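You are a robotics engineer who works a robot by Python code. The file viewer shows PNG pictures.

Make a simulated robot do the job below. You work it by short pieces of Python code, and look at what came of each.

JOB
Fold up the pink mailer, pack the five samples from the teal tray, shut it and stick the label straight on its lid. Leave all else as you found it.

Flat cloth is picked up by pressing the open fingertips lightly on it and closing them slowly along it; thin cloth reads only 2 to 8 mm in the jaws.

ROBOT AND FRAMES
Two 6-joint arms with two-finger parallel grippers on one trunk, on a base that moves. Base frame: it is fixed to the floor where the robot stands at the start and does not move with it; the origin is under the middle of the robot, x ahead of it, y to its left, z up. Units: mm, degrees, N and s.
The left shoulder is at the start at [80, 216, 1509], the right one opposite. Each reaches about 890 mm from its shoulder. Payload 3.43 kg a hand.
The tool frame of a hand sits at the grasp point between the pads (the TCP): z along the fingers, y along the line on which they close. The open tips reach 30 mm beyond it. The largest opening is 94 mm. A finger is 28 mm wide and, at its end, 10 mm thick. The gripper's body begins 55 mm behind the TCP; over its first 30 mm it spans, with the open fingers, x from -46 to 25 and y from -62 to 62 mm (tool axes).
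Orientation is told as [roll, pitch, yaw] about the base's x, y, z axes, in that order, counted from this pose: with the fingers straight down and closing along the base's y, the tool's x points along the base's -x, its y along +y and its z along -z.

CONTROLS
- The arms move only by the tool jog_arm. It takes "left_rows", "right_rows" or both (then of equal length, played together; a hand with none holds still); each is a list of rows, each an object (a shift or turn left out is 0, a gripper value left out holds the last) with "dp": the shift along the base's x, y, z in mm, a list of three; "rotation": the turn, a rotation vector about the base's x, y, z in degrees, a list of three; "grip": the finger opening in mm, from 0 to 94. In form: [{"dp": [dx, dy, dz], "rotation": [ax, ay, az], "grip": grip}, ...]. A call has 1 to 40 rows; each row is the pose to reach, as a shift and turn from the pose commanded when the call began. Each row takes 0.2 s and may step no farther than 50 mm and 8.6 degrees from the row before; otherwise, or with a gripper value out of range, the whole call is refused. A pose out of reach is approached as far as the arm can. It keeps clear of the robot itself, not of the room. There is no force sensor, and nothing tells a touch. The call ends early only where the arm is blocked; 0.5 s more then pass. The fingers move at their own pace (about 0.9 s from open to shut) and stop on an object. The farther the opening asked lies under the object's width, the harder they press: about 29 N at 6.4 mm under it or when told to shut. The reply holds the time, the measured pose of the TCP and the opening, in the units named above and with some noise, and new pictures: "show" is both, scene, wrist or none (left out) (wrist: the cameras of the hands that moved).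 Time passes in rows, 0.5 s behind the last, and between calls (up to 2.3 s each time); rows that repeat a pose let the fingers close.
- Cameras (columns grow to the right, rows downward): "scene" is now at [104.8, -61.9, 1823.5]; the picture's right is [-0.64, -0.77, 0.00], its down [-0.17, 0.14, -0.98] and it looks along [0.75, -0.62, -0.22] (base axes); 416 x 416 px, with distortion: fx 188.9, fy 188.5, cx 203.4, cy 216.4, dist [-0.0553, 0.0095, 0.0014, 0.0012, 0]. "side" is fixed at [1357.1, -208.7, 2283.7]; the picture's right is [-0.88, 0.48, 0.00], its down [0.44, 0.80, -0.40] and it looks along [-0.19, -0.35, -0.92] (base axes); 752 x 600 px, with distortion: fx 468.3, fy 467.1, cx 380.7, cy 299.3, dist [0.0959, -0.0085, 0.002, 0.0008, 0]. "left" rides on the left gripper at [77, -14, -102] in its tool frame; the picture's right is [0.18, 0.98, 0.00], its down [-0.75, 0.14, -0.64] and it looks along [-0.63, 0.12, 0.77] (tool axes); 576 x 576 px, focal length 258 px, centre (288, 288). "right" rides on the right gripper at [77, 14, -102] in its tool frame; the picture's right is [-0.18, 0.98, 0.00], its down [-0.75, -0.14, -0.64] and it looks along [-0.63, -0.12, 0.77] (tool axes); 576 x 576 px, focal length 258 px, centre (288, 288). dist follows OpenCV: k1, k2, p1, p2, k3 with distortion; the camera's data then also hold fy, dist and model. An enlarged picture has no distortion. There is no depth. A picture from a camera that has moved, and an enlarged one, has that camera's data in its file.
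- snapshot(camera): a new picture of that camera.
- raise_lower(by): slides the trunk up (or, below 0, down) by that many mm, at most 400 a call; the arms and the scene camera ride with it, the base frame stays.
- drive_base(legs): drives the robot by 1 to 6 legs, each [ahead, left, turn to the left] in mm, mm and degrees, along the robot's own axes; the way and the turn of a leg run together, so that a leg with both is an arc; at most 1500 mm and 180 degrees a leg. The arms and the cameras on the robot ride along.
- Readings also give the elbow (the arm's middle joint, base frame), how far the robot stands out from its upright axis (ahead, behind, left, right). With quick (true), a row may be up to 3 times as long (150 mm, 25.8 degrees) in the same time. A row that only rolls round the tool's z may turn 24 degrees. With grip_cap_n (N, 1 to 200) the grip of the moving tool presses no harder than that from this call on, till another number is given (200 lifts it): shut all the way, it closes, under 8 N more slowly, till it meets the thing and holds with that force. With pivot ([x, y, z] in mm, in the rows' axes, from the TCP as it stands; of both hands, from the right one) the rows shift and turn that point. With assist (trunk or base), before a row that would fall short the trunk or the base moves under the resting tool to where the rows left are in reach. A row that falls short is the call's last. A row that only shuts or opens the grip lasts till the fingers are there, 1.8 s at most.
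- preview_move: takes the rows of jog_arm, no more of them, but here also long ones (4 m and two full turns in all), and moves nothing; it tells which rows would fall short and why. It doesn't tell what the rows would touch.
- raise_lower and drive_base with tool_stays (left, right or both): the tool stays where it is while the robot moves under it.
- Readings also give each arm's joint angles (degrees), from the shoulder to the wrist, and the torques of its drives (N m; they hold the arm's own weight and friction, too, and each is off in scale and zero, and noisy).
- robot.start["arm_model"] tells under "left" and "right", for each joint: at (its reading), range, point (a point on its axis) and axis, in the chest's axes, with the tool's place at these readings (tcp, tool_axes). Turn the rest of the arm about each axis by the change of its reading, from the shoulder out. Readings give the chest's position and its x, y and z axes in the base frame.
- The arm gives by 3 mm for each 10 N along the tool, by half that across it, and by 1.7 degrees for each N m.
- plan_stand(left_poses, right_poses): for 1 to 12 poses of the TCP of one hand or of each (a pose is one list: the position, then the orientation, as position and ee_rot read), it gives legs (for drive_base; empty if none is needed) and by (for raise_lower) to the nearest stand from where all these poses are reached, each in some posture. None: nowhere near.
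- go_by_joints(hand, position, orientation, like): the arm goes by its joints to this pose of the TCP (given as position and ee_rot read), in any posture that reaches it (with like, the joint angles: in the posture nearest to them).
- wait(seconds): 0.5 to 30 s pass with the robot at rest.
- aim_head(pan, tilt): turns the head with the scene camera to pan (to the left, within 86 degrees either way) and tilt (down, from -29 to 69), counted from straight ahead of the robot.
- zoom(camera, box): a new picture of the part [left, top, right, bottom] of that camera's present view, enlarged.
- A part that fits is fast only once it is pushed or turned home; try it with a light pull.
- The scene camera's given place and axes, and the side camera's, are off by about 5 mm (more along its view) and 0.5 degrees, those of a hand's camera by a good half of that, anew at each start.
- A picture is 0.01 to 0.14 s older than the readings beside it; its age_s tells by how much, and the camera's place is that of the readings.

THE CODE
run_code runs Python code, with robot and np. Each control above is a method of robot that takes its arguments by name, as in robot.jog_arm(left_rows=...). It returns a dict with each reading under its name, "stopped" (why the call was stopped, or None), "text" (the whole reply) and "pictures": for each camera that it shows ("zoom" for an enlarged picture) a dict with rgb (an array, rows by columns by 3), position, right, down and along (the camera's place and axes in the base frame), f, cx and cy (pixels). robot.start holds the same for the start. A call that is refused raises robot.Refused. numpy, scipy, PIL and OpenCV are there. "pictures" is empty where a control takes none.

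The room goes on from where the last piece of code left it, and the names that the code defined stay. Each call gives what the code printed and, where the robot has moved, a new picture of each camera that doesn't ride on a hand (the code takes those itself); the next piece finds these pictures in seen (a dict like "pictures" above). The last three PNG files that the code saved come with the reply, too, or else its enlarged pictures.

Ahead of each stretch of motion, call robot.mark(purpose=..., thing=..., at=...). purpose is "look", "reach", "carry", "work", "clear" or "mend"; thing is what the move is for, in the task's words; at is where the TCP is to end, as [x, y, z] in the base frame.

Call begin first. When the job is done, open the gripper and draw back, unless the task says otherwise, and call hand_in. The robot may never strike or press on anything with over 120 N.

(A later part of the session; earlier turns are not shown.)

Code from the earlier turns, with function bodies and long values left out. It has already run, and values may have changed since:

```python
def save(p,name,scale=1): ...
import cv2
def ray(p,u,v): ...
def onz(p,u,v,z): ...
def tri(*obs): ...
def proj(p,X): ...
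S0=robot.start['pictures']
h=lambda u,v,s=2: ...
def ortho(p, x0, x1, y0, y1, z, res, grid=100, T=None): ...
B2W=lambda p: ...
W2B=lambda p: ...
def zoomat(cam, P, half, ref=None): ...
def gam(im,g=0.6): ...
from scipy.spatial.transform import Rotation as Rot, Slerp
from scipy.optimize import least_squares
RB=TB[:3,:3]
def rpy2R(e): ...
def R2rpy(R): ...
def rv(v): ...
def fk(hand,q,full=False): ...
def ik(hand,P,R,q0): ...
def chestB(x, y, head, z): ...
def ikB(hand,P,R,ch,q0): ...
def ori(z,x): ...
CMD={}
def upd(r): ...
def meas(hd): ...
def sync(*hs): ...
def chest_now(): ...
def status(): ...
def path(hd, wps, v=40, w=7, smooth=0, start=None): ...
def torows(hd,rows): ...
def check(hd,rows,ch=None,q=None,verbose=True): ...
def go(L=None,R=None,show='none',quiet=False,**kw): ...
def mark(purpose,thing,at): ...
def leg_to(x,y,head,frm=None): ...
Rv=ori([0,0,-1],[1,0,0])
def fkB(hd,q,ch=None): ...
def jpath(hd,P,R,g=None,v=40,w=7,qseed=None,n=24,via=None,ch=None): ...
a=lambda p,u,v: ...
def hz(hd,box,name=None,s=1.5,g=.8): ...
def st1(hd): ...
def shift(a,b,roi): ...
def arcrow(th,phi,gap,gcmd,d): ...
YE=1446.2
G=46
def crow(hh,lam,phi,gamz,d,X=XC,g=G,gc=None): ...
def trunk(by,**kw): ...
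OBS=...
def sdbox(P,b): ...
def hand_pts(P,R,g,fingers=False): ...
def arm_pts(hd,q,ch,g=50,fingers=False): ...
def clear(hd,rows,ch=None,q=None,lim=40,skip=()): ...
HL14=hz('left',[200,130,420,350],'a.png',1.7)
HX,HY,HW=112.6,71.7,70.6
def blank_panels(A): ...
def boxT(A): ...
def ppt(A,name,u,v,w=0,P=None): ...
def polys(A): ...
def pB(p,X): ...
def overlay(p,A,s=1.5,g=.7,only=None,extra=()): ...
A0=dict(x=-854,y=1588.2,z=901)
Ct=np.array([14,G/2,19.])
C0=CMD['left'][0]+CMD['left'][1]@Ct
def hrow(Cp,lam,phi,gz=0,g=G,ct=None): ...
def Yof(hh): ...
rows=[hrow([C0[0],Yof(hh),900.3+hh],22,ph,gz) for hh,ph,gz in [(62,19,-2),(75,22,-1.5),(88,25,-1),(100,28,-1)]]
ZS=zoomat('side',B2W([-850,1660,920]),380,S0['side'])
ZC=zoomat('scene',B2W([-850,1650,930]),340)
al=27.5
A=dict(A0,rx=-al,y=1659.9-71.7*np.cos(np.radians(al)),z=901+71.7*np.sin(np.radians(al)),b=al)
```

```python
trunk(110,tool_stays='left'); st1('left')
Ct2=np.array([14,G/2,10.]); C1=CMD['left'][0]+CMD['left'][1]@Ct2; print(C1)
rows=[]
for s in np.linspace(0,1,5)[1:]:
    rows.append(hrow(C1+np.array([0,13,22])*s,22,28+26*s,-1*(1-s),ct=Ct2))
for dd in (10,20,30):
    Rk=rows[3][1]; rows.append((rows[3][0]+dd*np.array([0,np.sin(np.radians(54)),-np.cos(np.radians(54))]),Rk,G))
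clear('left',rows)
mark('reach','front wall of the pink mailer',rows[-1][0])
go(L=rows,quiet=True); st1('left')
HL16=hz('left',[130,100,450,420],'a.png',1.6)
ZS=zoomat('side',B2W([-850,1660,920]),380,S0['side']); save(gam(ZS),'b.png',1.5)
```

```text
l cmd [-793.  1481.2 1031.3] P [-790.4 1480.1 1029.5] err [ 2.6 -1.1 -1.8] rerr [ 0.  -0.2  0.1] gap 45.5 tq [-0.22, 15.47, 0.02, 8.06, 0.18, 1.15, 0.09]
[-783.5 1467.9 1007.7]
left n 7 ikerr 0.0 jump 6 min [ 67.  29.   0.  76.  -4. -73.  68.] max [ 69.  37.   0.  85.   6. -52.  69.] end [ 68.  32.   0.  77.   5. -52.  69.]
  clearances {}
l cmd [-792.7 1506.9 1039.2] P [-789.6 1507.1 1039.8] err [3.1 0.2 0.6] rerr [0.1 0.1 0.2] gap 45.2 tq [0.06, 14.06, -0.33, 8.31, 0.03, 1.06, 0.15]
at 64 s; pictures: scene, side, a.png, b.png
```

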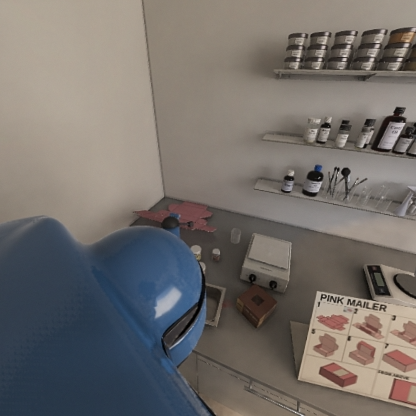

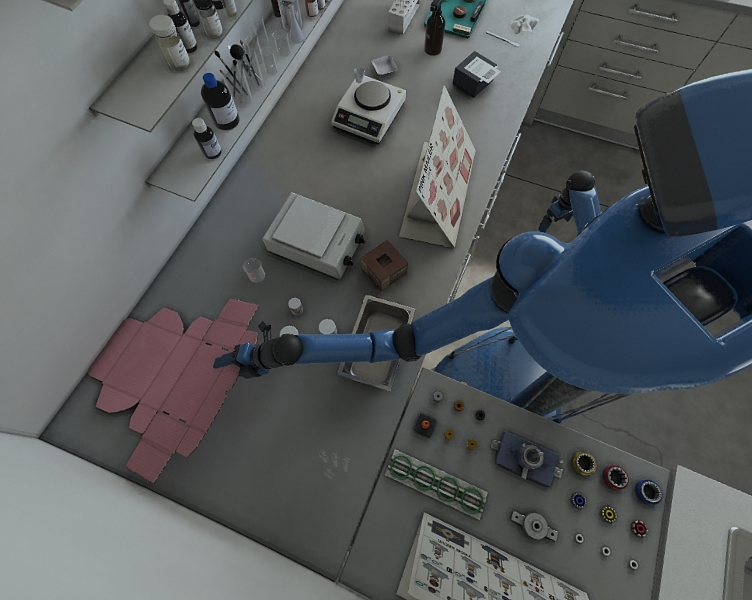

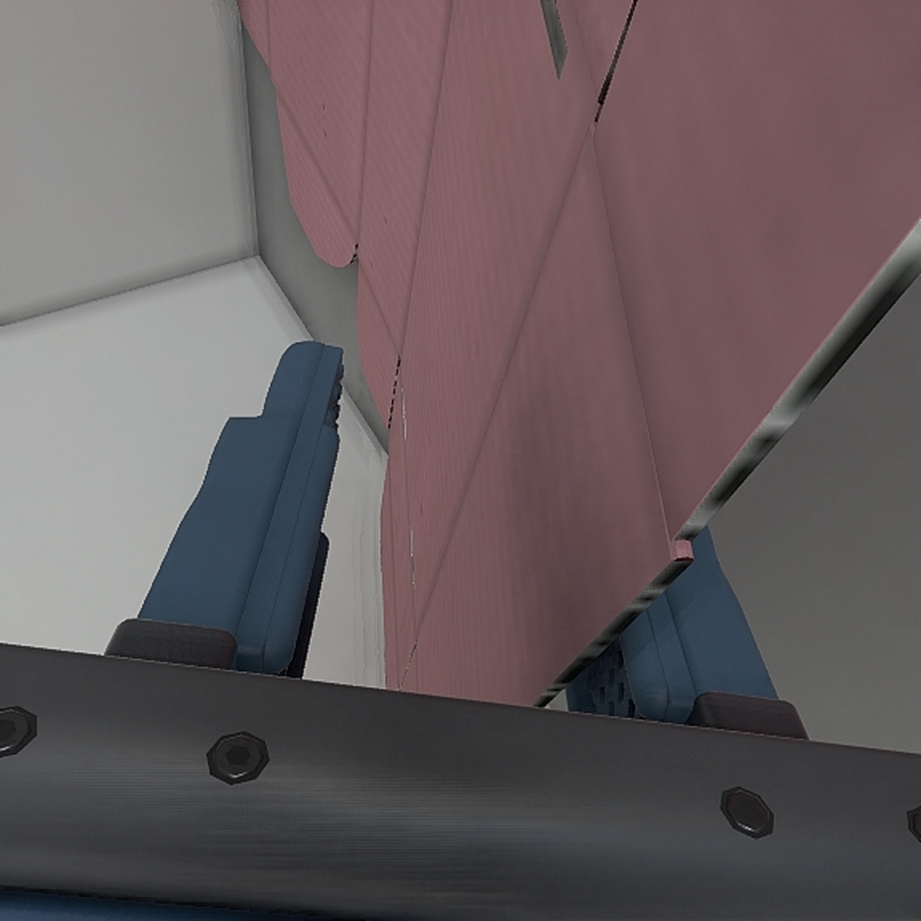

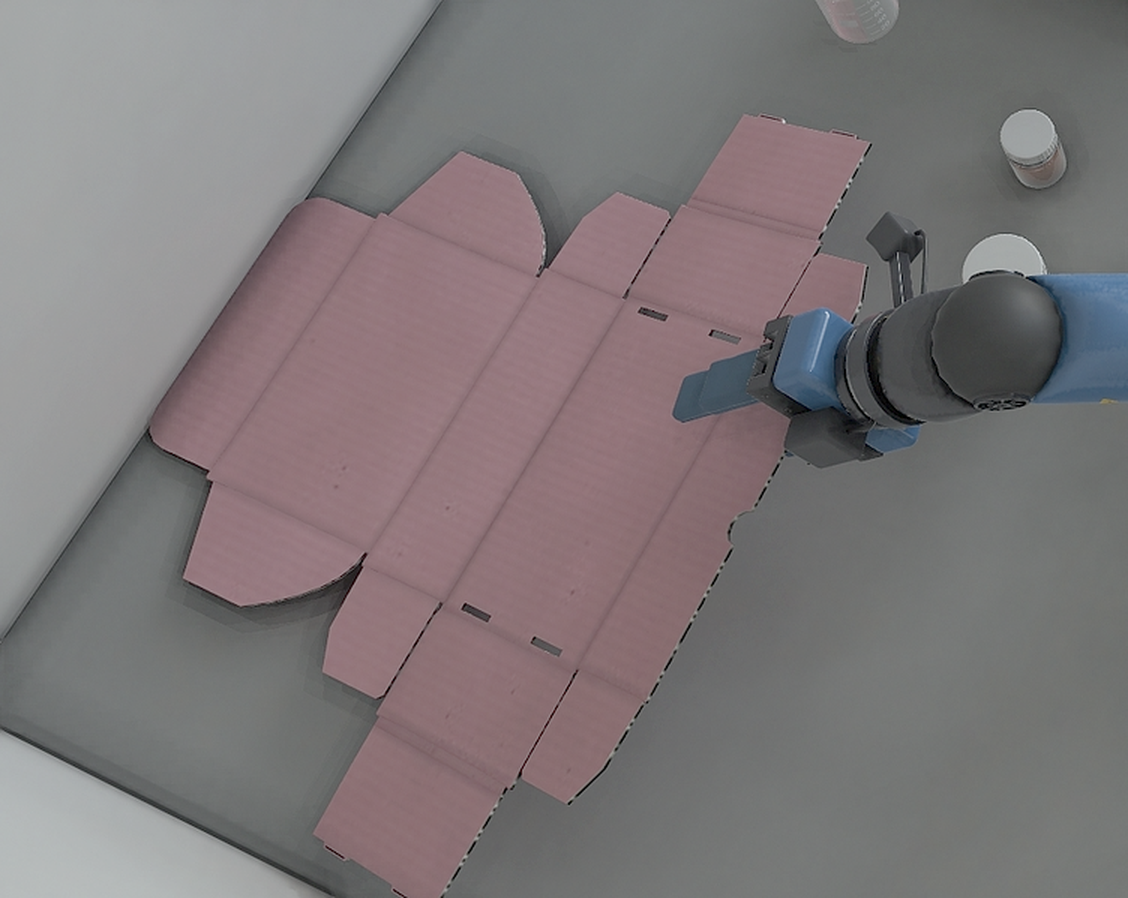

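```python
def fit(A,free,obs,prior=None,verbose=True,extra=None):
    # obs: (pic,scale,u,v,panel,a,b[,weight]) ; residuals in mm
    def res(x):
        B=dict(A,**dict(zip(free,x)));P=blank_panels(B);out=[]
        for o in obs:
            X=B2W(ppt(B,o[4],o[5],o[6],0,P));oo,d=o[-1];v=X-oo;out+=list((v-d*(v@d))*(o[7] if len(o)>8 else 1))
        for k,(m,w) in (prior or {}).items(): out.append((B[k]-m)*w)
        if extra: out+=list(extra(B))
        return np.array(out)
    obs=[(*o,ray(o[0],*h(o[2],o[3],o[1]))) for o in obs]
    s=least_squares(res,[A.get(k,0.) for k in free],loss='soft_l1',f_scale=2)
    B=dict(A,**dict(zip(free,[round(float(v),1) for v in s.x])))
    if verbose: print({k:B[k] for k in free},'res',np.round(np.linalg.norm(s.fun[:3*len(obs)].reshape(-1,3),axis=1),1))
    return B
# panel u: for the front wall u=-x ; for back, lid, tuck u=+x ; right flaps u=-y ; left flaps u=+y
obs=[(HL16,1.6,690,548,'front',-110,HW),(HL16,1.6,596,124,'front',-110,1.5),(HL16,1.6,399,357,'back',-110,1.5),(HL16,1.6,357,245,'lid',-102.5,2.5),
(ZS,1.5,577,670,'front',110,1.5),(ZS,1.5,648,698,'front',110,HW),(ZS,1.5,440,604,'back',-110,1.5),(ZS,1.5,628,295,'back',110,1.5),(ZS,1.5,365,555,'lid',-102.5,2.5),(ZS,1.5,541,273,'lid',102.5,2.5),(ZS,1.5,377,213,'lid',102.5,140),(ZS,1.5,207,478,'lid',-102.5,140),
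(ZS,1.5,744,115,'ir',-65.7,68.3),(ZS,1.5,870,142,'ir',65.7,68.3),(ZS,1.5,314,835,'il',65.7,68.3),(ZS,1.5,752,510,'front',-10.5,HW),(ZS,1.5,731,543,'front',10.5,HW)]
A=fit(A,['x','y','z','rx','ry','rz','f','b','lid','sr','sl'],obs)
P,R=meas('left')
for u in (-110,-70,-40,0):
    print(u,[R.T@(ppt(A,'front',u,v)-P) for v in (HW,0)])
print('back crease',ppt(A,'back',0,0),'lid crease',ppt(A,'lid',0,0),'tuck crease',ppt(A,'tuck',0,0))
```

```text
{'x': -852.3, 'y': 1597.4, 'z': 974.7, 'rx': -27.1, 'ry': -0.6, 'rz': 0.3, 'f': 2.2, 'b': 15.6, 'lid': 4.5, 'sr': -0.7, 'sl': -0.7} res [0.7 0.6 0.7 0.6 1.4 1.7 1.3 4.  1.4 4.  1.5 1.3 0.9 0.9 0.4 0.4 1.5]
-110 [array([ 33.3,  17.4, -45.3]), array([59.5,  9.3, 19.7])]
-70 [array([ -3.8,  17.9, -30.3]), array([22.4,  9.8, 34.7])]
-40 [array([-31.6,  18.3, -19.1]), array([-5.4, 10.2, 46. ])]
0 [array([-68.7,  18.9,  -4. ]), array([-42.4,  10.8,  61. ])]
back crease [-852.6 1661.2  942. ] lid crease [-853.2 1730.4  928. ] tuck crease [-854.4 1869.4  910.9]
at 64 s; pictures: none, as the robot has not moved
```

```python
P0,Rk=CMD['left']
rows=[(P0+Rk@[0,4,-5],Rk,30),(P0+Rk@[0,9,-8],Rk,14),(P0+Rk@[0,14,-8],Rk,0),(P0+Rk@[0,14,-8],Rk,0)]
mark('work','grip the front wall',rows[-1][0])
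go(L=rows,quiet=True); st1('left')
HL17=hz('left',[130,100,450,420]); ZS=zoomat('side',B2W([-850,1660,920]),380,S0['side'])
save(overlay(HL17,A,1.6),'a.png'); save(overlay(ZS,A,1.5),'b.png')
```

```text
l cmd [-789.7 1492.7 1032.2] P [-786.8 1492.7 1032. ] err [ 2.9  0.  -0.2] rerr [0.2 0.2 0. ] gap 7.2 tq [0.78, 13.09, -0.11, 7.86, -0.1, 0.94, 0.12]
at 65 s; pictures: scene, side, a.png, b.png
```

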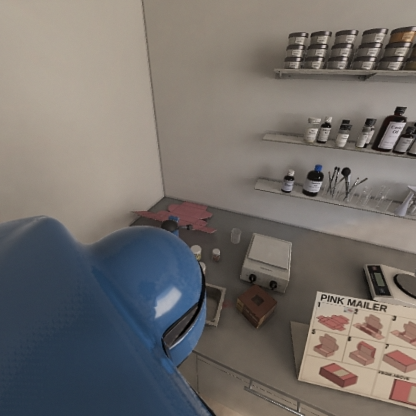

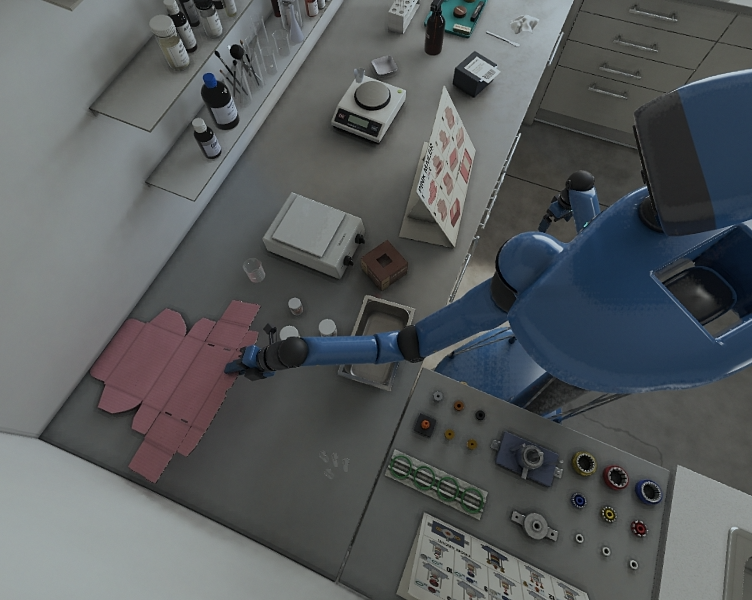

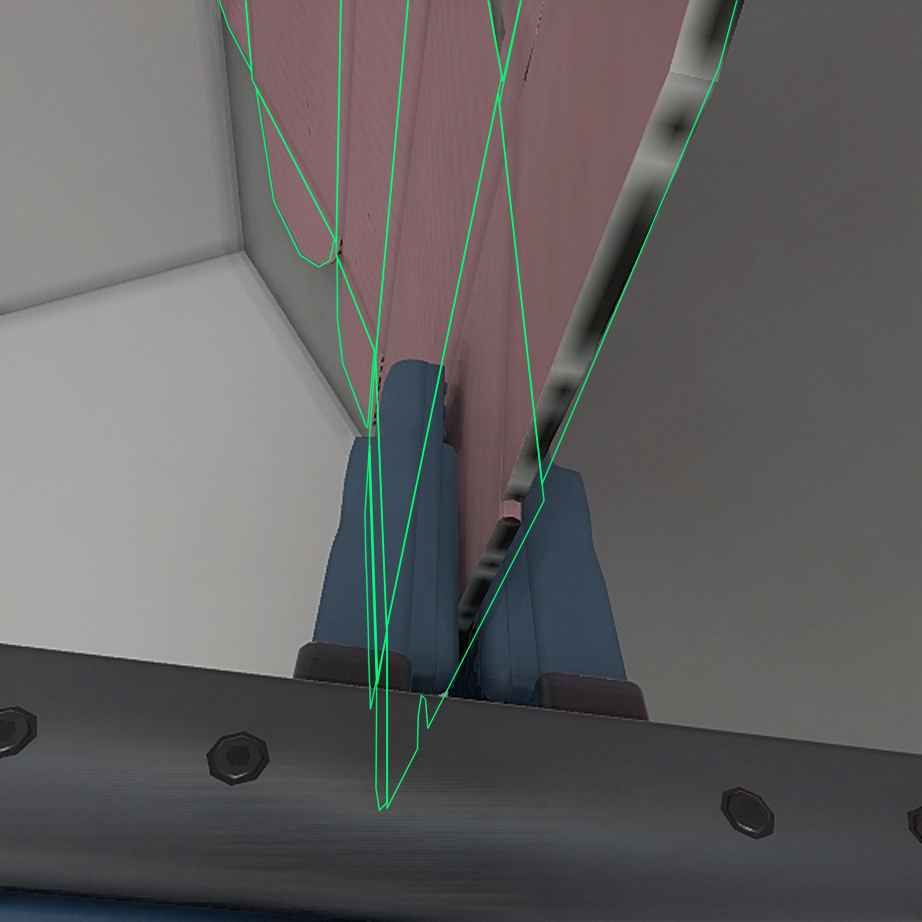

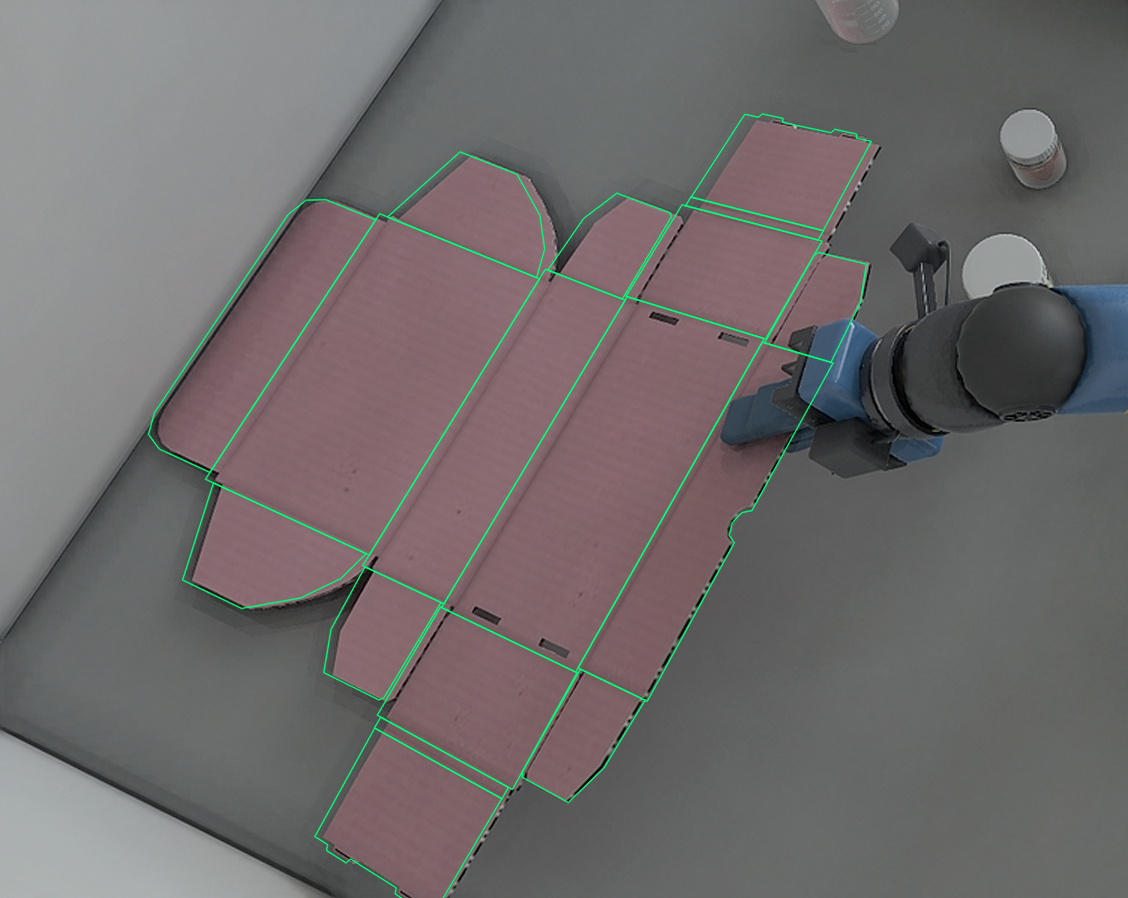

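```python
ZS=zoomat('side',B2W([-850,1660,920]),380,S0['side']); 
obs=[(HL17,1.6,511,512,'front',-110,HW),(HL17,1.6,526,78,'front',-110,1.5),(HL17,1.6,382,355,'back',-110,1.5),(HL17,1.6,342,240,'lid',-102.5,2.5),
(ZS,1.5,582,670,'front',110,1.5),(ZS,1.5,646,699,'front',110,HW),(ZS,1.5,451,608,'back',-110,1.5),(ZS,1.5,639,299,'back',110,1.5),(ZS,1.5,376,559,'lid',-102.5,2.5),(ZS,1.5,552,277,'lid',102.5,2.5),(ZS,1.5,387,217,'lid',102.5,140),(ZS,1.5,217,481,'lid',-102.5,140),
(ZS,1.5,755,120,'ir',-65.7,68.3),(ZS,1.5,879,146,'ir',65.7,68.3),(ZS,1.5,324,837,'il',65.7,68.3),(ZS,1.5,751,510,'front',-10.5,HW),(ZS,1.5,730,543,'front',10.5,HW)]
A=fit(A,['x','y','z','rx','ry','rz','f','b','lid','sr','sl'],obs)
P,R=meas('left')
for u in (-110,-70,-40,0):
    print(u,[R.T@(ppt(A,'front',u,v)-P) for v in (HW,0)])
print('back crease',ppt(A,'back',0,0),'lid crease',ppt(A,'lid',0,0),'tuck crease',ppt(A,'tuck',0,0))
ZC=zoomat('scene',B2W([-850,1650,930]),340); save(gam(ZC),'a.png',2.3)
hz('left',[230,190,350,310],'b.png')
```

```text
{'x': -851.6, 'y': 1593.1, 'z': 972.3, 'rx': -28.3, 'ry': -0.4, 'rz': 0.2, 'f': 5.8, 'b': 16.7, 'lid': 4.5, 'sr': -1.4, 'sl': -0.9} res [1.1 4.  1.5 1.3 1.3 0.7 1.8 4.8 2.2 4.6 1.7 1.1 0.5 0.7 0.7 1.1 2. ]
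-110 [array([ 32.8,   0.1, -40.4]), array([59.2, -2. , 25. ])]
-70 [array([ -4.3,   0.5, -25.4]), array([22.1, -1.6, 40. ])]
-40 [array([-32.1,   0.8, -14.2]), array([-5.7, -1.2, 51.2])]
0 [array([-69.2,   1.3,   0.8]), array([-42.7,  -0.8,  66.2])]
back crease [-851.8 1656.2  938.3] lid crease [-852.2 1725.4  924.1] tuck crease [-853.  1864.3  906.8]
at 65 s; pictures: a.png, b.png
```

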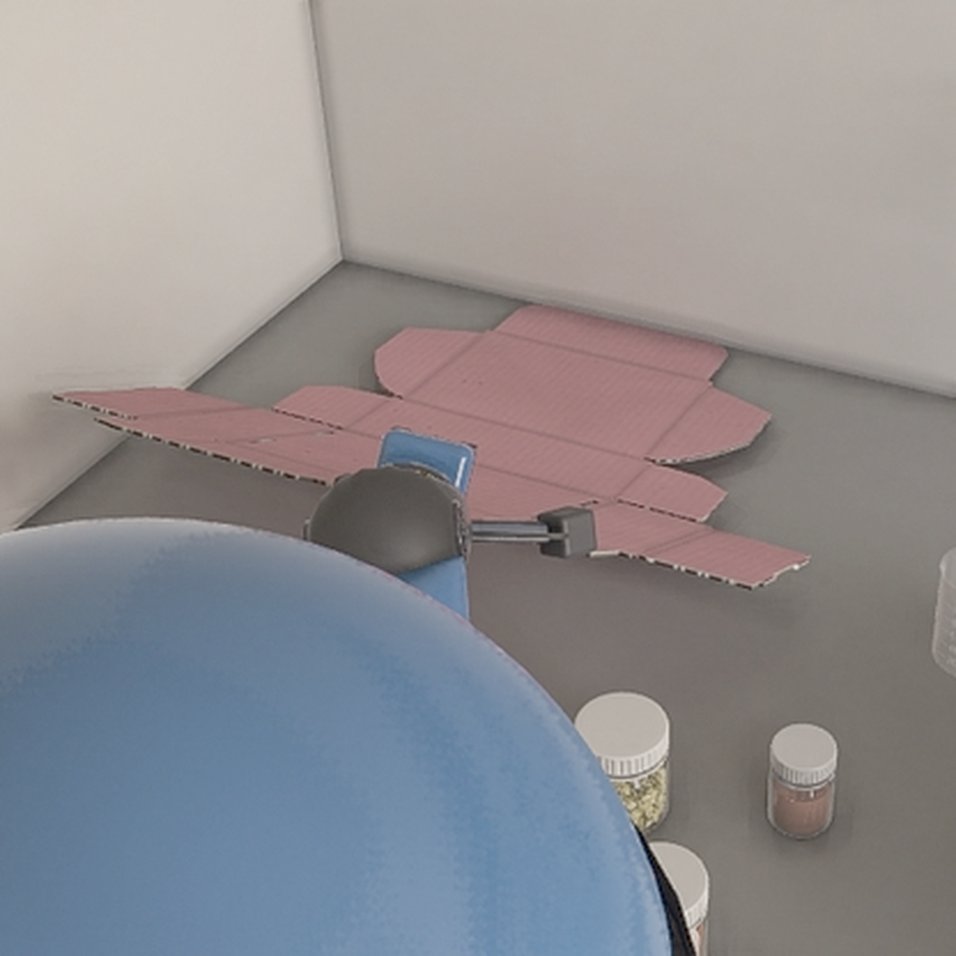

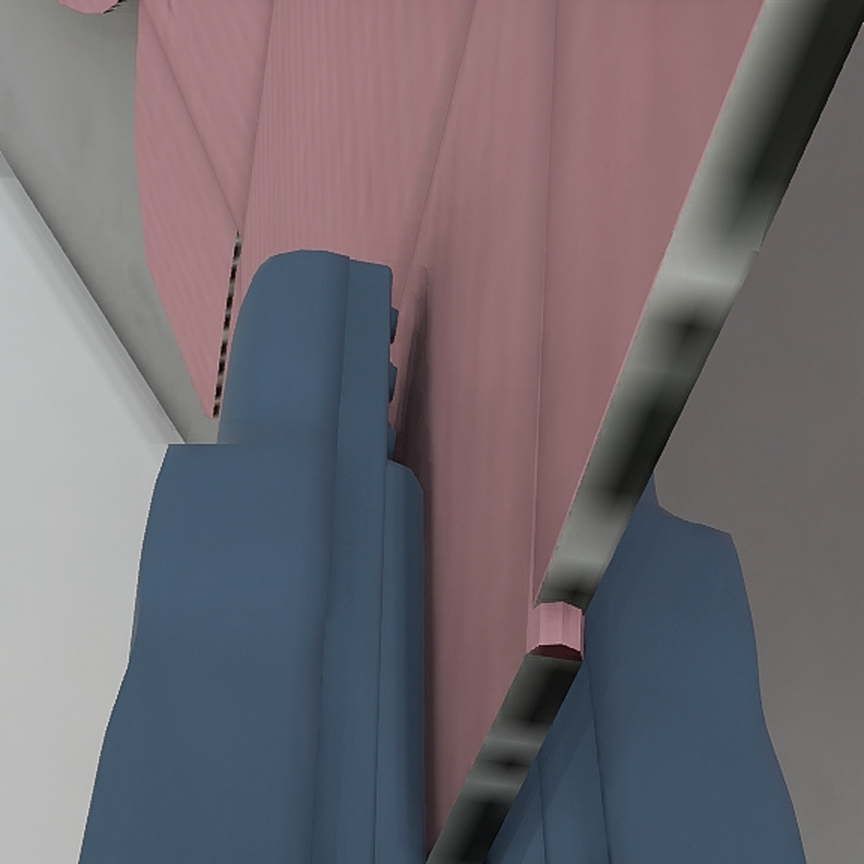

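```python
def mkT(P,R): T=np.eye(4);T[:3,:3]=R;T[:3,3]=P;return T
lam=np.radians(22)
GF=mkT([-42.6,0,66.2],np.stack([[-np.cos(lam),0,np.sin(lam)],[-np.sin(lam),0,-np.cos(lam)],[0,-1,0]],1))   # front wall frame in the left tool frame
def hand_for(A,g=0,Gm=None):
    T=boxT(A)@blank_panels(A)['front'][0]@np.linalg.inv(GF if Gm is None else Gm); return (T[:3,3],T[:3,:3],g)
def stand(al,Yb,zb,f=3,X=-854.5,rz=0,**k):
    Rr=rv([0,0,rz])@rv([-al,0,0]); c=np.array([X,Yb,zb])-Rr@[0,HY,0]
    return dict(dict(x=c[0],y=c[1],z=c[2],rx=-al,rz=rz,f=f,b=al),**k)
print(CMD['left'][0],hand_for(stand(28.3,1656,938.3,7.5))[0])
keys=[(28.3,1656,938.3,7.5),(40,1630,918,5),(55,1570,905,4),(68,1495,903,4),(72,1492,900,3),(82,1492,899.5,1),(92,1492,899.5,0)]
wps=[(*hand_for(stand(*k)),25) for k in keys[1:]]
def interp_keys(keys,n):
    K=np.array(keys,float); out=[]
    for a_,b_,m in zip(K,K[1:],n): out+=[a_+(b_-a_)*s for s in np.linspace(0,1,m+1)[1:]]
    return out
ks=interp_keys(keys,[2,3,4,1,2,2]); rows=[hand_for(stand(*k)) for k in ks]
clear('left',rows); print(np.array([r_[0] for r_ in rows]))
def blank_clear(As,lim=40,skip=('bench',)):
    best={}
    for i,A_ in enumerate(As):
        for k,X in polys(A_).items():
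            pts=np.vstack([X[j]+(X[(j+1)%len(X)]-X[j])*np.linspace(0,1,8)[:,None] for j in range(len(X))]+[X.mean(0)+(X-X.mean(0))*.5])
            for o,b in OBS.items():
                if o in skip: continue
                d=sdbox(pts,b).min()
                if d<lim and (o not in best or d<best[o][0]): best[o]=(int(round(d)),k,i)
    print('  blank clearances',best)
blank_clear([stand(*k) for k in ks])
print(robot.preview_move(left_rows=torows('left',rows))['text'])
```

```text
[-789.7 1492.7 1032.2] [-790.2 1492.9 1032.9]
left n 14 ikerr 0.0 jump 19 min [ 61.  30.   0.  32. -21. -98.  60.] max [ 68.  67.   0.  83.   3. -58.  69.] end [ 61.  67.   0.  32. -21. -91.  64.]
  clearances {}
[[-790.2 1489.7 1038.1]
 [-790.2 1488.  1042.3]
 [-790.2 1479.2 1049.7]
 [-790.2 1471.3 1056.1]
 [-790.2 1464.4 1061.4]
 [-790.2 1454.6 1066.6]
 [-790.2 1445.2 1071.4]
 [-790.2 1436.1 1075.5]
 [-790.2 1427.2 1079.2]
 [-790.2 1435.9 1080.3]
 [-790.2 1451.1 1084.1]
 [-790.2 1466.5 1086.6]
 [-790.2 1482.5 1088.1]
 [-790.2 1498.6 1088.2]]
  blank clearances {'backwall': (16, 'tuck', 0), 'leftwall': (25, 'il', 0), 'jar1': (16, 'ir', 8), 'jar3': (31, 'ir', 8)}
every row is in reach
at 65 s; pictures: scene, side
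```

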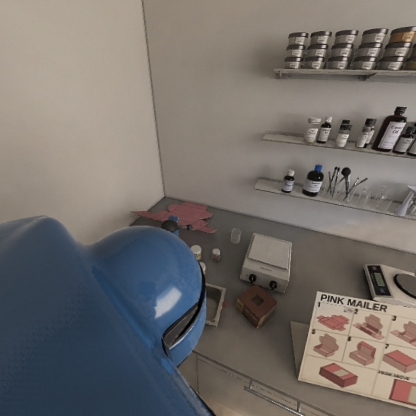

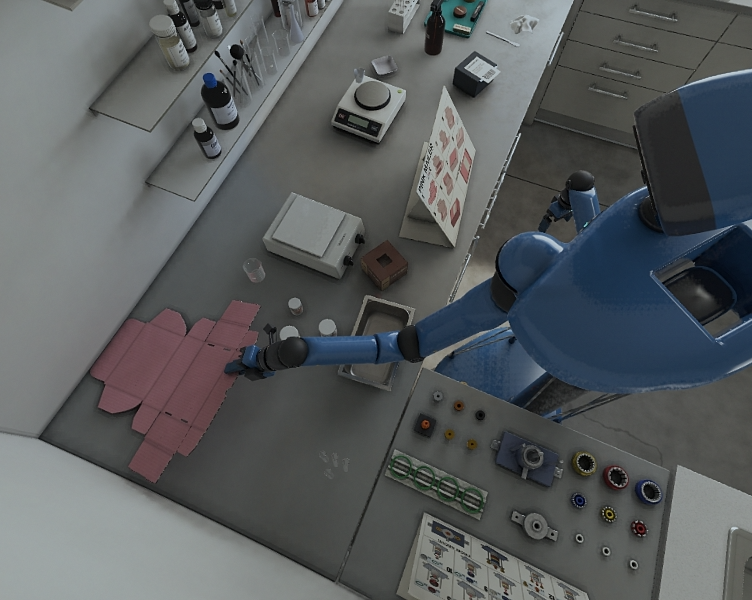

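```python
mark('work','back wall of the pink mailer',rows[-1][0])
go(L=rows[:7],quiet=True); st1('left')
A=stand(*ks[6]); print(ks[6])
ZS=zoomat('side',B2W([-850,1600,940]),380,S0['side']); ZC=zoomat('scene',B2W([-850,1580,960]),340)
save(overlay(ZS,A,1.5),'a.png'); save(overlay(ZC,A,2.3),'b.png'); HL18=hz('left',[50,0,450,400]); save(overlay(HL18,A,1.6),'c.png')
```

```text
l cmd [-790.2 1445.2 1071.4] P [-787.2 1444.7 1070.6] err [ 3.  -0.5 -0.8] rerr [ 0.6 -0.   0.3] gap 7.1 tq [0.6, 14.32, 0.07, 6.33, -0.21, 0.14, 0.04]
[  61.5 1532.5  904.     4. ]
at 67 s; pictures: scene, side, a.png, b.png, c.png
```

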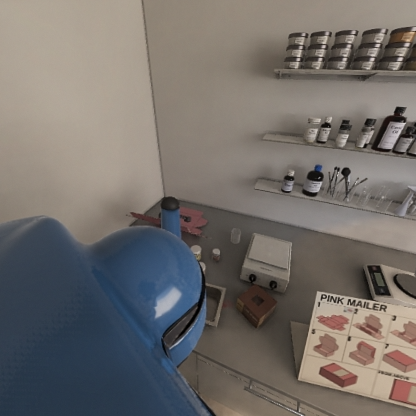

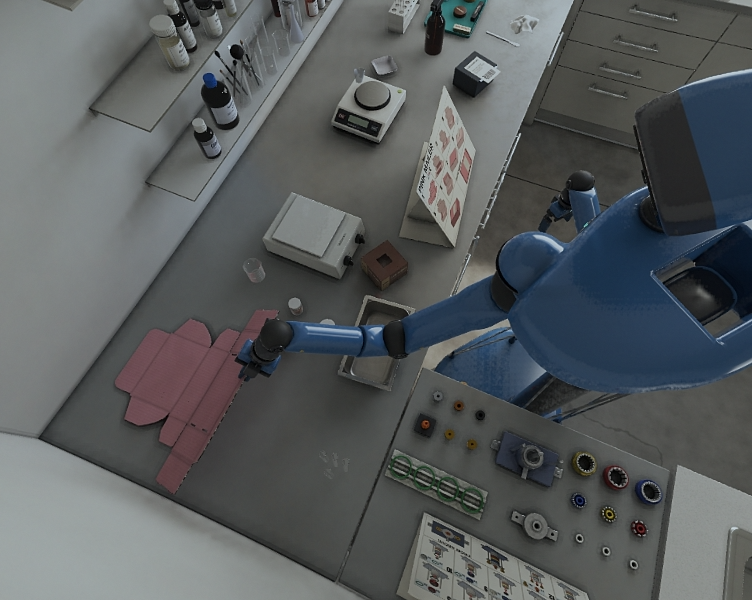

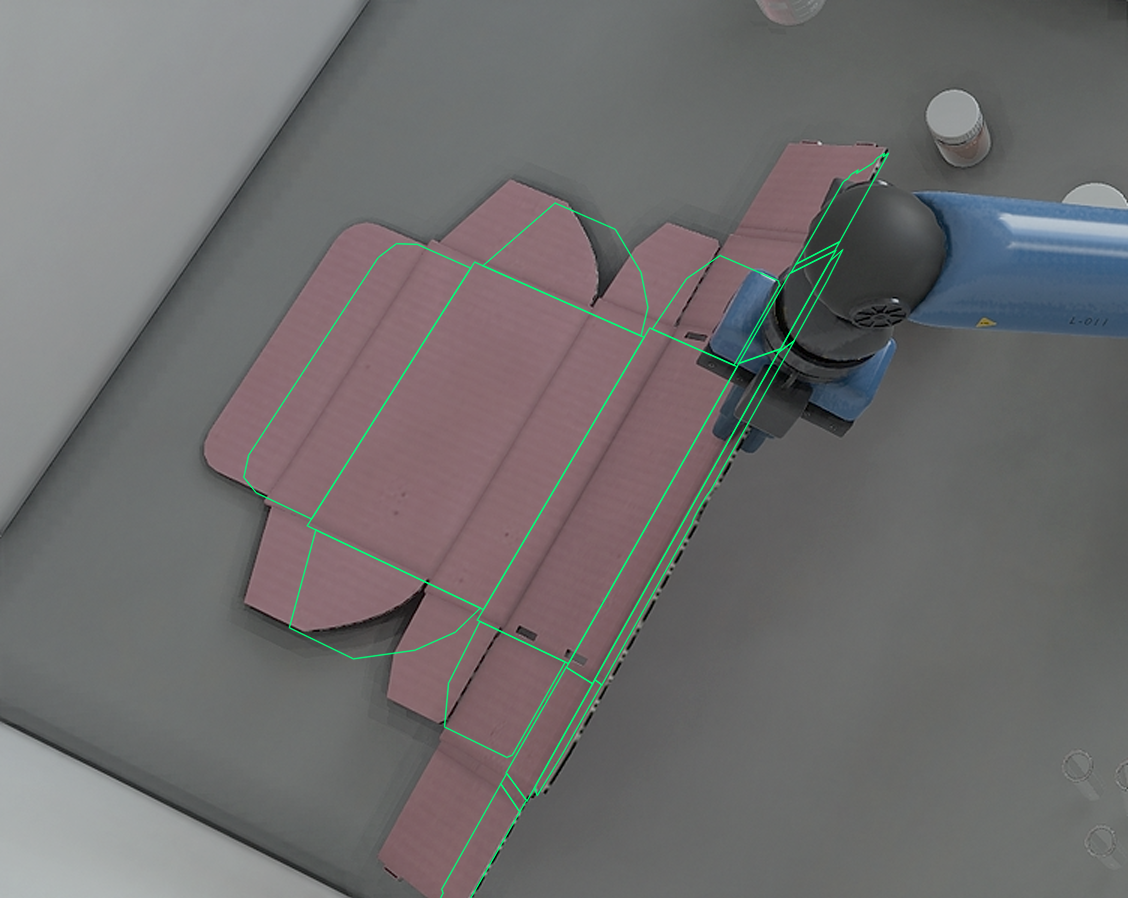

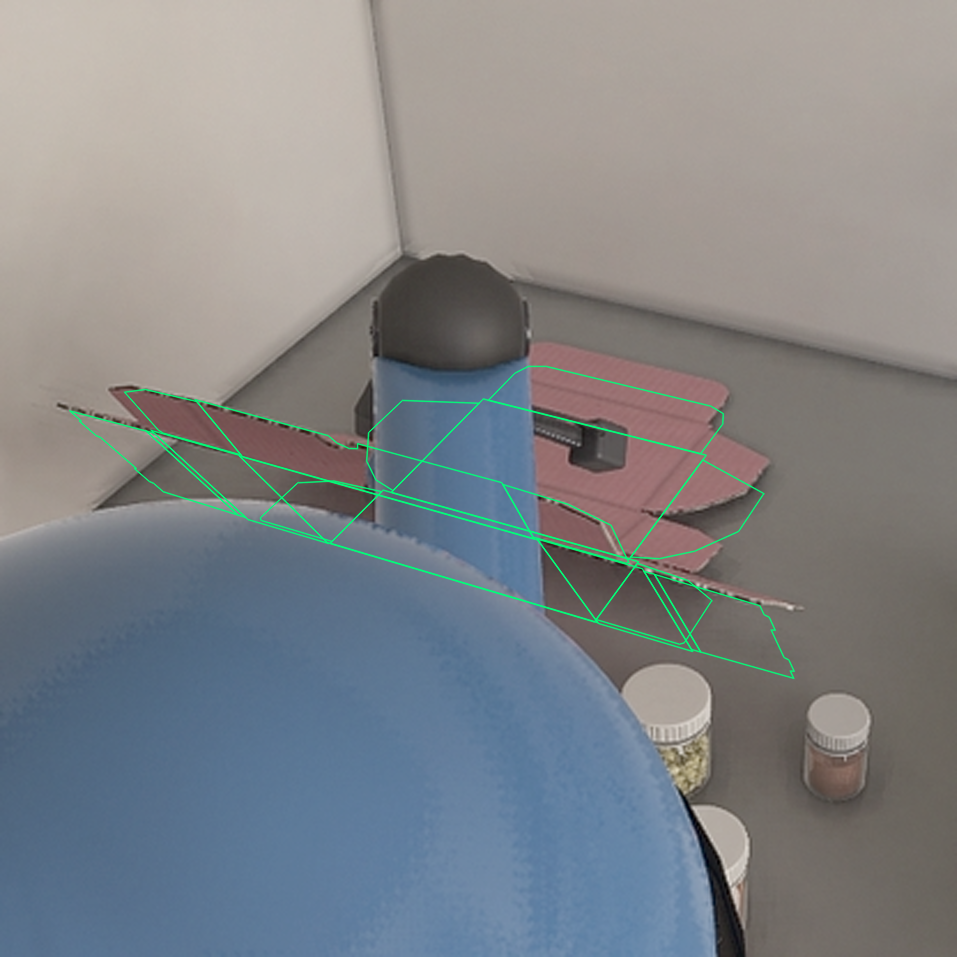

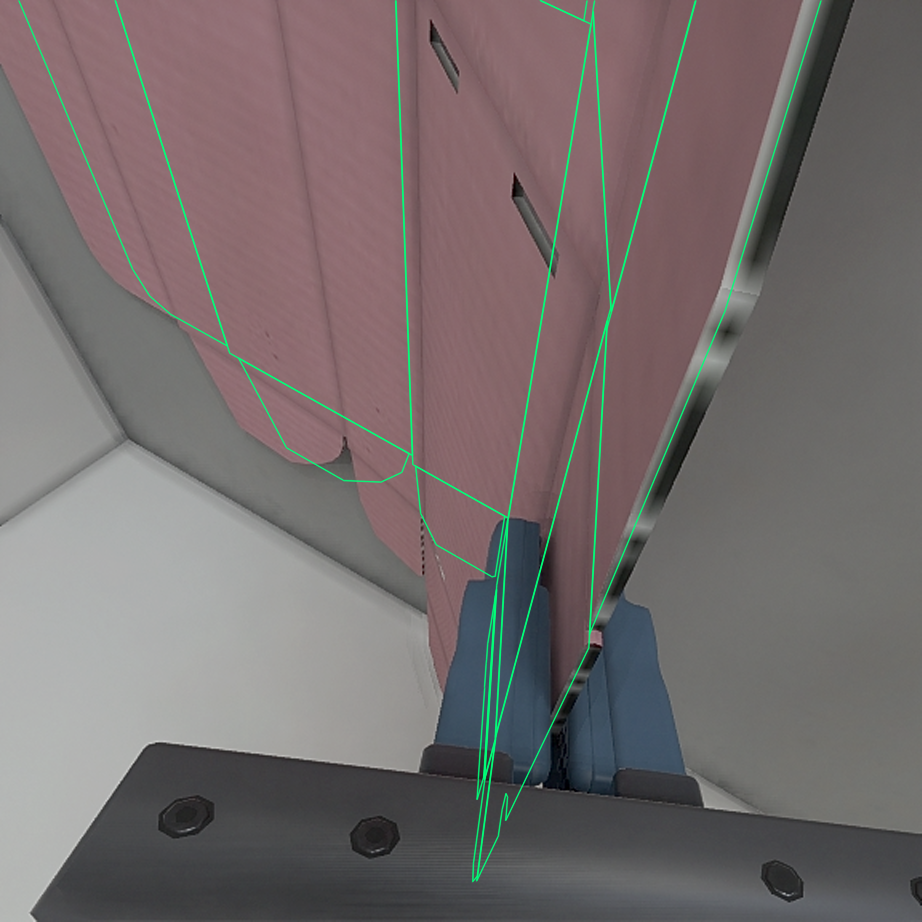

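```python
obs=[(HL18,1.6,596,636,'front',-110,HW),(HL18,1.6,422,520,'back',-110,1.5),(HL18,1.6,345,440,'lid',-102.5,2.5),(HL18,1.6,178,320,'lid',-102.5,140),
(ZS,1.5,502,630,'back',-110,1.5),(ZS,1.5,677,324,'back',110,1.5),(ZS,1.5,428,582,'lid',-102.5,2.5),(ZS,1.5,595,304,'lid',102.5,2.5),(ZS,1.5,431,240,'lid',102.5,140),(ZS,1.5,265,500,'lid',-102.5,140),
(ZS,1.5,789,144,'ir',-65.7,68.3),(ZS,1.5,887,149,'ir',65.7,68.3),(ZS,1.5,379,858,'il',65.7,68.3),(ZS,1.5,245,602,'dl',111.5,61.3),(ZS,1.5,511,181,'dr',-111.5,61.3),(ZS,1.5,388,697,'ebl',52.5,66.5)]
def held(B,hd='left',Gm=None,w=1):
    P,R=meas(hd);T=mkT(P,R)@(GF if Gm is None else Gm);M=boxT(B)@blank_panels(B)['front'][0]
    return w*np.concatenate([(T-M)@[u,v,0,1] for u,v in((-60,0),(-60,70),(60,0))])
A=fit(dict(A,f=27,rx=-38,b=20,lid=5),['x','y','z','rx','ry','rz','f','b','lid','sr','sl'],obs,extra=held)
print('front crease',ppt(A,'front',0,0),'back crease',ppt(A,'back',0,0),'lid crease',ppt(A,'lid',0,0),'tuck crease',ppt(A,'tuck',0,0),ppt(A,'tuck',0,65))
save(overlay(ZS,A,1.5),'a.png')
```

```text
{'x': -851.8, 'y': 1516.9, 'z': 982.8, 'rx': -41.2, 'ry': 0.1, 'rz': 0.3, 'f': 24.5, 'b': 27.1, 'lid': 8.6, 'sr': -0.0, 'sl': -1.1} res [0.4 3.2 2.4 3.9 1.7 2.7 2.2 3.2 0.9 1.3 0.6 1.1 0.7 0.9 0.8 0.9]
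front crease [-851.5 1463.  1030. ] back crease [-852.1 1570.8  935.6] lid crease [-852.4 1639.3  918.4] tuck crease [-853.  1778.7  905. ] [-853.2 1843.4  898.7]
at 67 s; pictures: a.png
```

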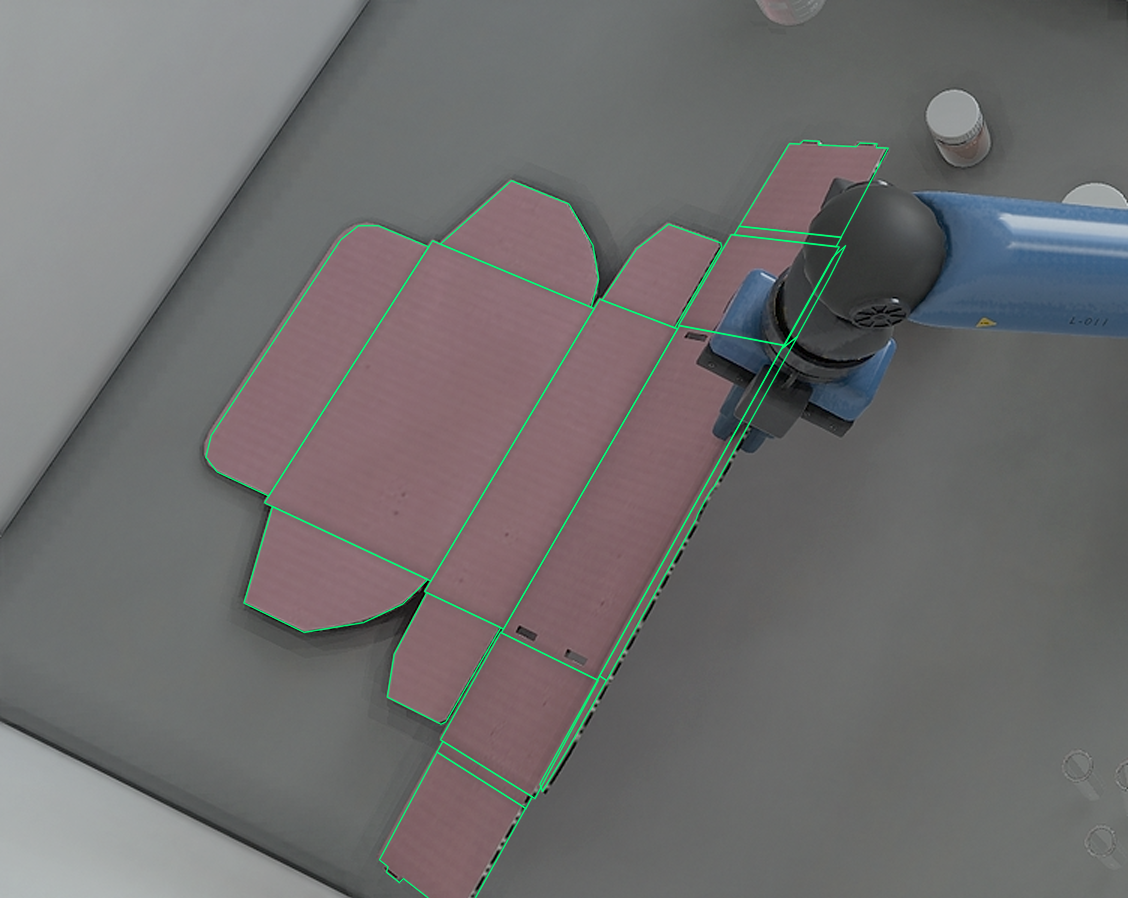

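```python
keys=[(41.2,1570.8,935.6,24.5),(43,1574,932,22),(50,1576,914,21),(56,1577,902,21),(63,1578,899.5,20)]
print(hand_for(stand(*keys[0]))[0],CMD['left'][0])
ks=interp_keys(keys,[1,2,2,2]); rows=[hand_for(stand(*k)) for k in ks]
clear('left',rows); blank_clear([stand(*k) for k in ks])
go(L=rows,quiet=True); st1('left')
A=stand(*ks[-1])
ZS=zoomat('side',B2W([-850,1600,940]),380,S0['side'])
save(overlay(ZS,A,1.5),'a.png'); HL18=hz('left',[50,0,450,400]); save(overlay(HL18,A,1.6),'c.png')
```

```text
[-790.2 1444.2 1071.5] [-790.2 1445.2 1071.4]
left n 7 ikerr 0.0 jump 9 min [ 62.  38.   0.  44. -17. -89.  63.] max [ 67.  59.   0.  82.  -7. -88.  65.] end [ 62.  59.   0.  44. -17. -88.  65.]
  clearances {}
  blank clearances {'leftwall': (25, 'il', 0)}
l cmd [-790.2 1507.4 1072.4] P [-788.7 1506.9 1070.4] err [ 1.5 -0.4 -2. ] rerr [0.3 0.1 0. ] gap 7.1 tq [0.19, 16.76, 0.12, 7.24, -0.19, 0.07, -0.32]
at 69 s; pictures: scene, side, a.png, c.png
```

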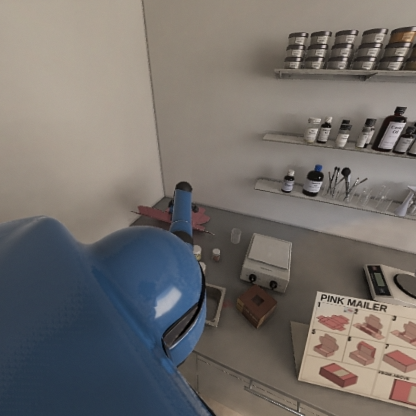

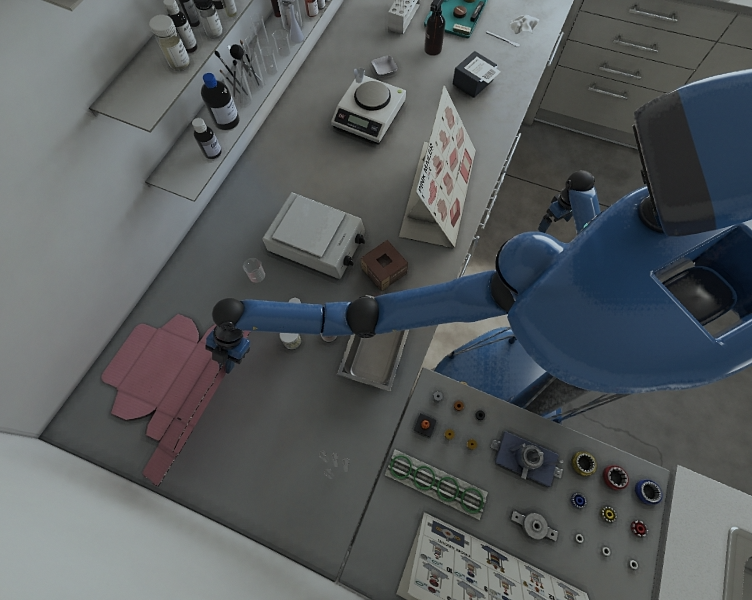

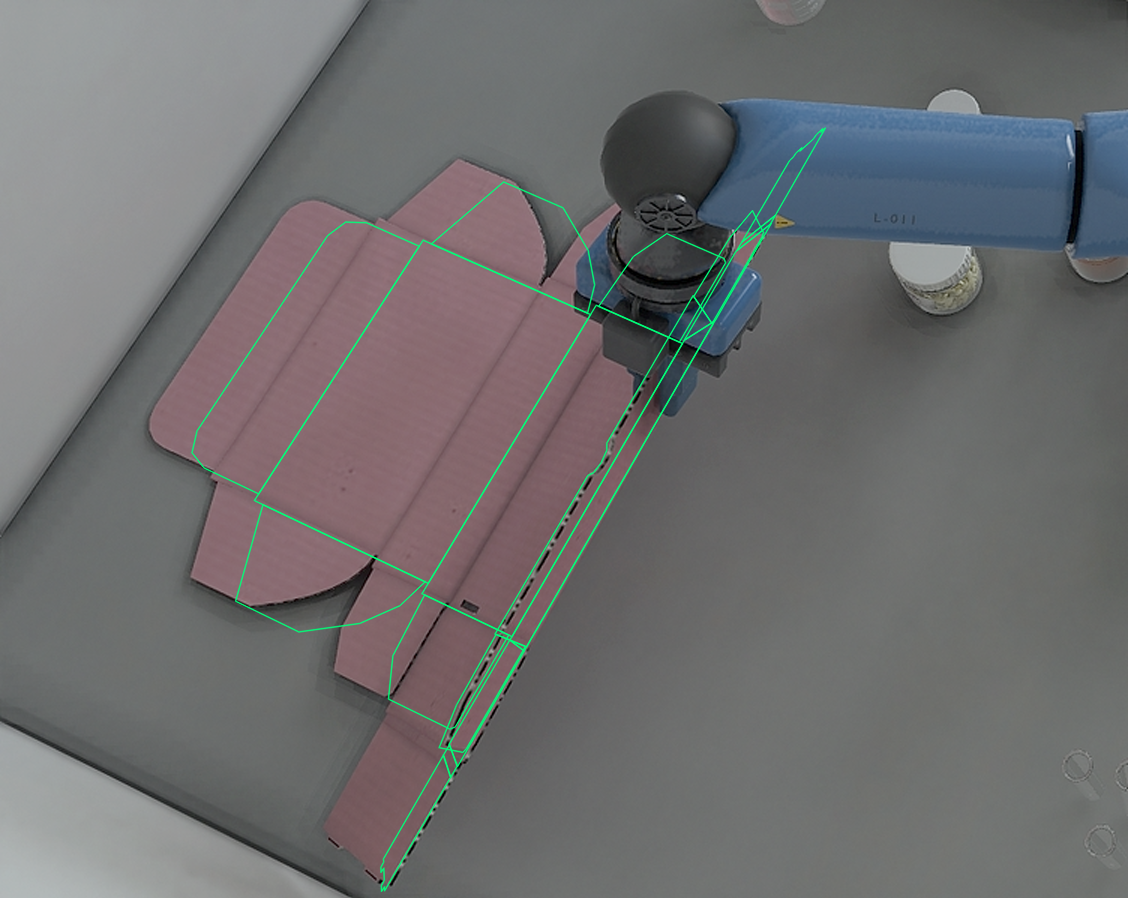

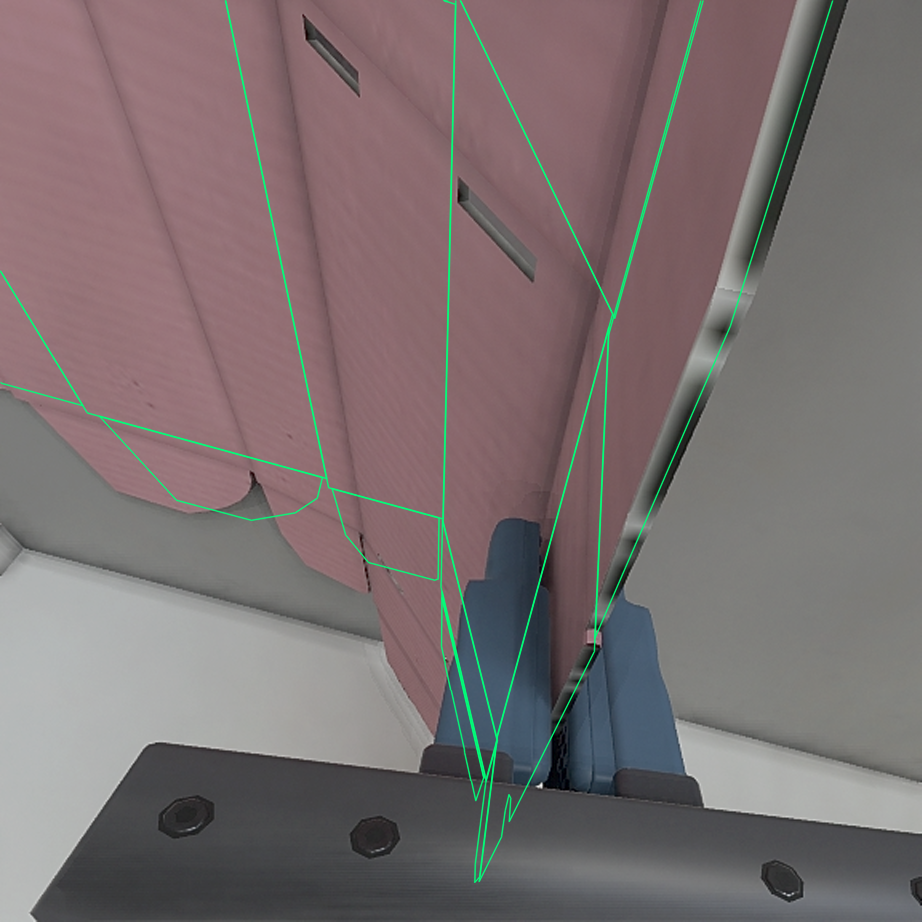

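```python
obs=[(HL18,1.6,594,636,'front',-110,HW),(HL18,1.6,361,535,'back',-110,1.5),(HL18,1.6,252,474,'lid',-102.5,2.5),
(ZS,1.5,448,604,'back',-110,1.5),(ZS,1.5,376,557,'lid',-102.5,2.5),(ZS,1.5,543,283,'lid',102.5,2.5),(ZS,1.5,380,218,'lid',102.5,140),(ZS,1.5,211,477,'lid',-102.5,140),
(ZS,1.5,324,830,'il',65.7,68.3),(ZS,1.5,192,578,'dl',111.5,61.3),(ZS,1.5,458,159,'dr',-111.5,61.3),(ZS,1.5,335,672,'ebl',52.5,66.5)]
A=fit(dict(A,f=40,rx=-44,b=30,lid=9),['x','y','z','rx','ry','rz','f','b','lid','sl'],obs,extra=held)
print('front crease',ppt(A,'front',0,0),'back crease',ppt(A,'back',0,0),'lid crease',ppt(A,'lid',0,0),'tuck crease',ppt(A,'tuck',0,0),ppt(A,'tuck',0,65))
save(overlay(ZS,A,1.5),'a.png')
```

```text
{'x': -852.7, 'y': 1563.9, 'z': 976.3, 'rx': -43.5, 'ry': -0.3, 'rz': 0.0, 'f': 39.9, 'b': 30.0, 'lid': 9.7, 'sl': -0.9} res [0.6 2.5 2.1 0.8 1.6 3.7 0.5 0.7 0.4 1.1 0.7 1.1]
front crease [-852.7 1511.9 1025.7] back crease [-852.7 1615.9  926.9] lid crease [-852.9 1684.6  910.5] tuck crease [-853.4 1824.2  901.2] [-853.6 1889.1  896.9]
at 69 s; pictures: a.png
```

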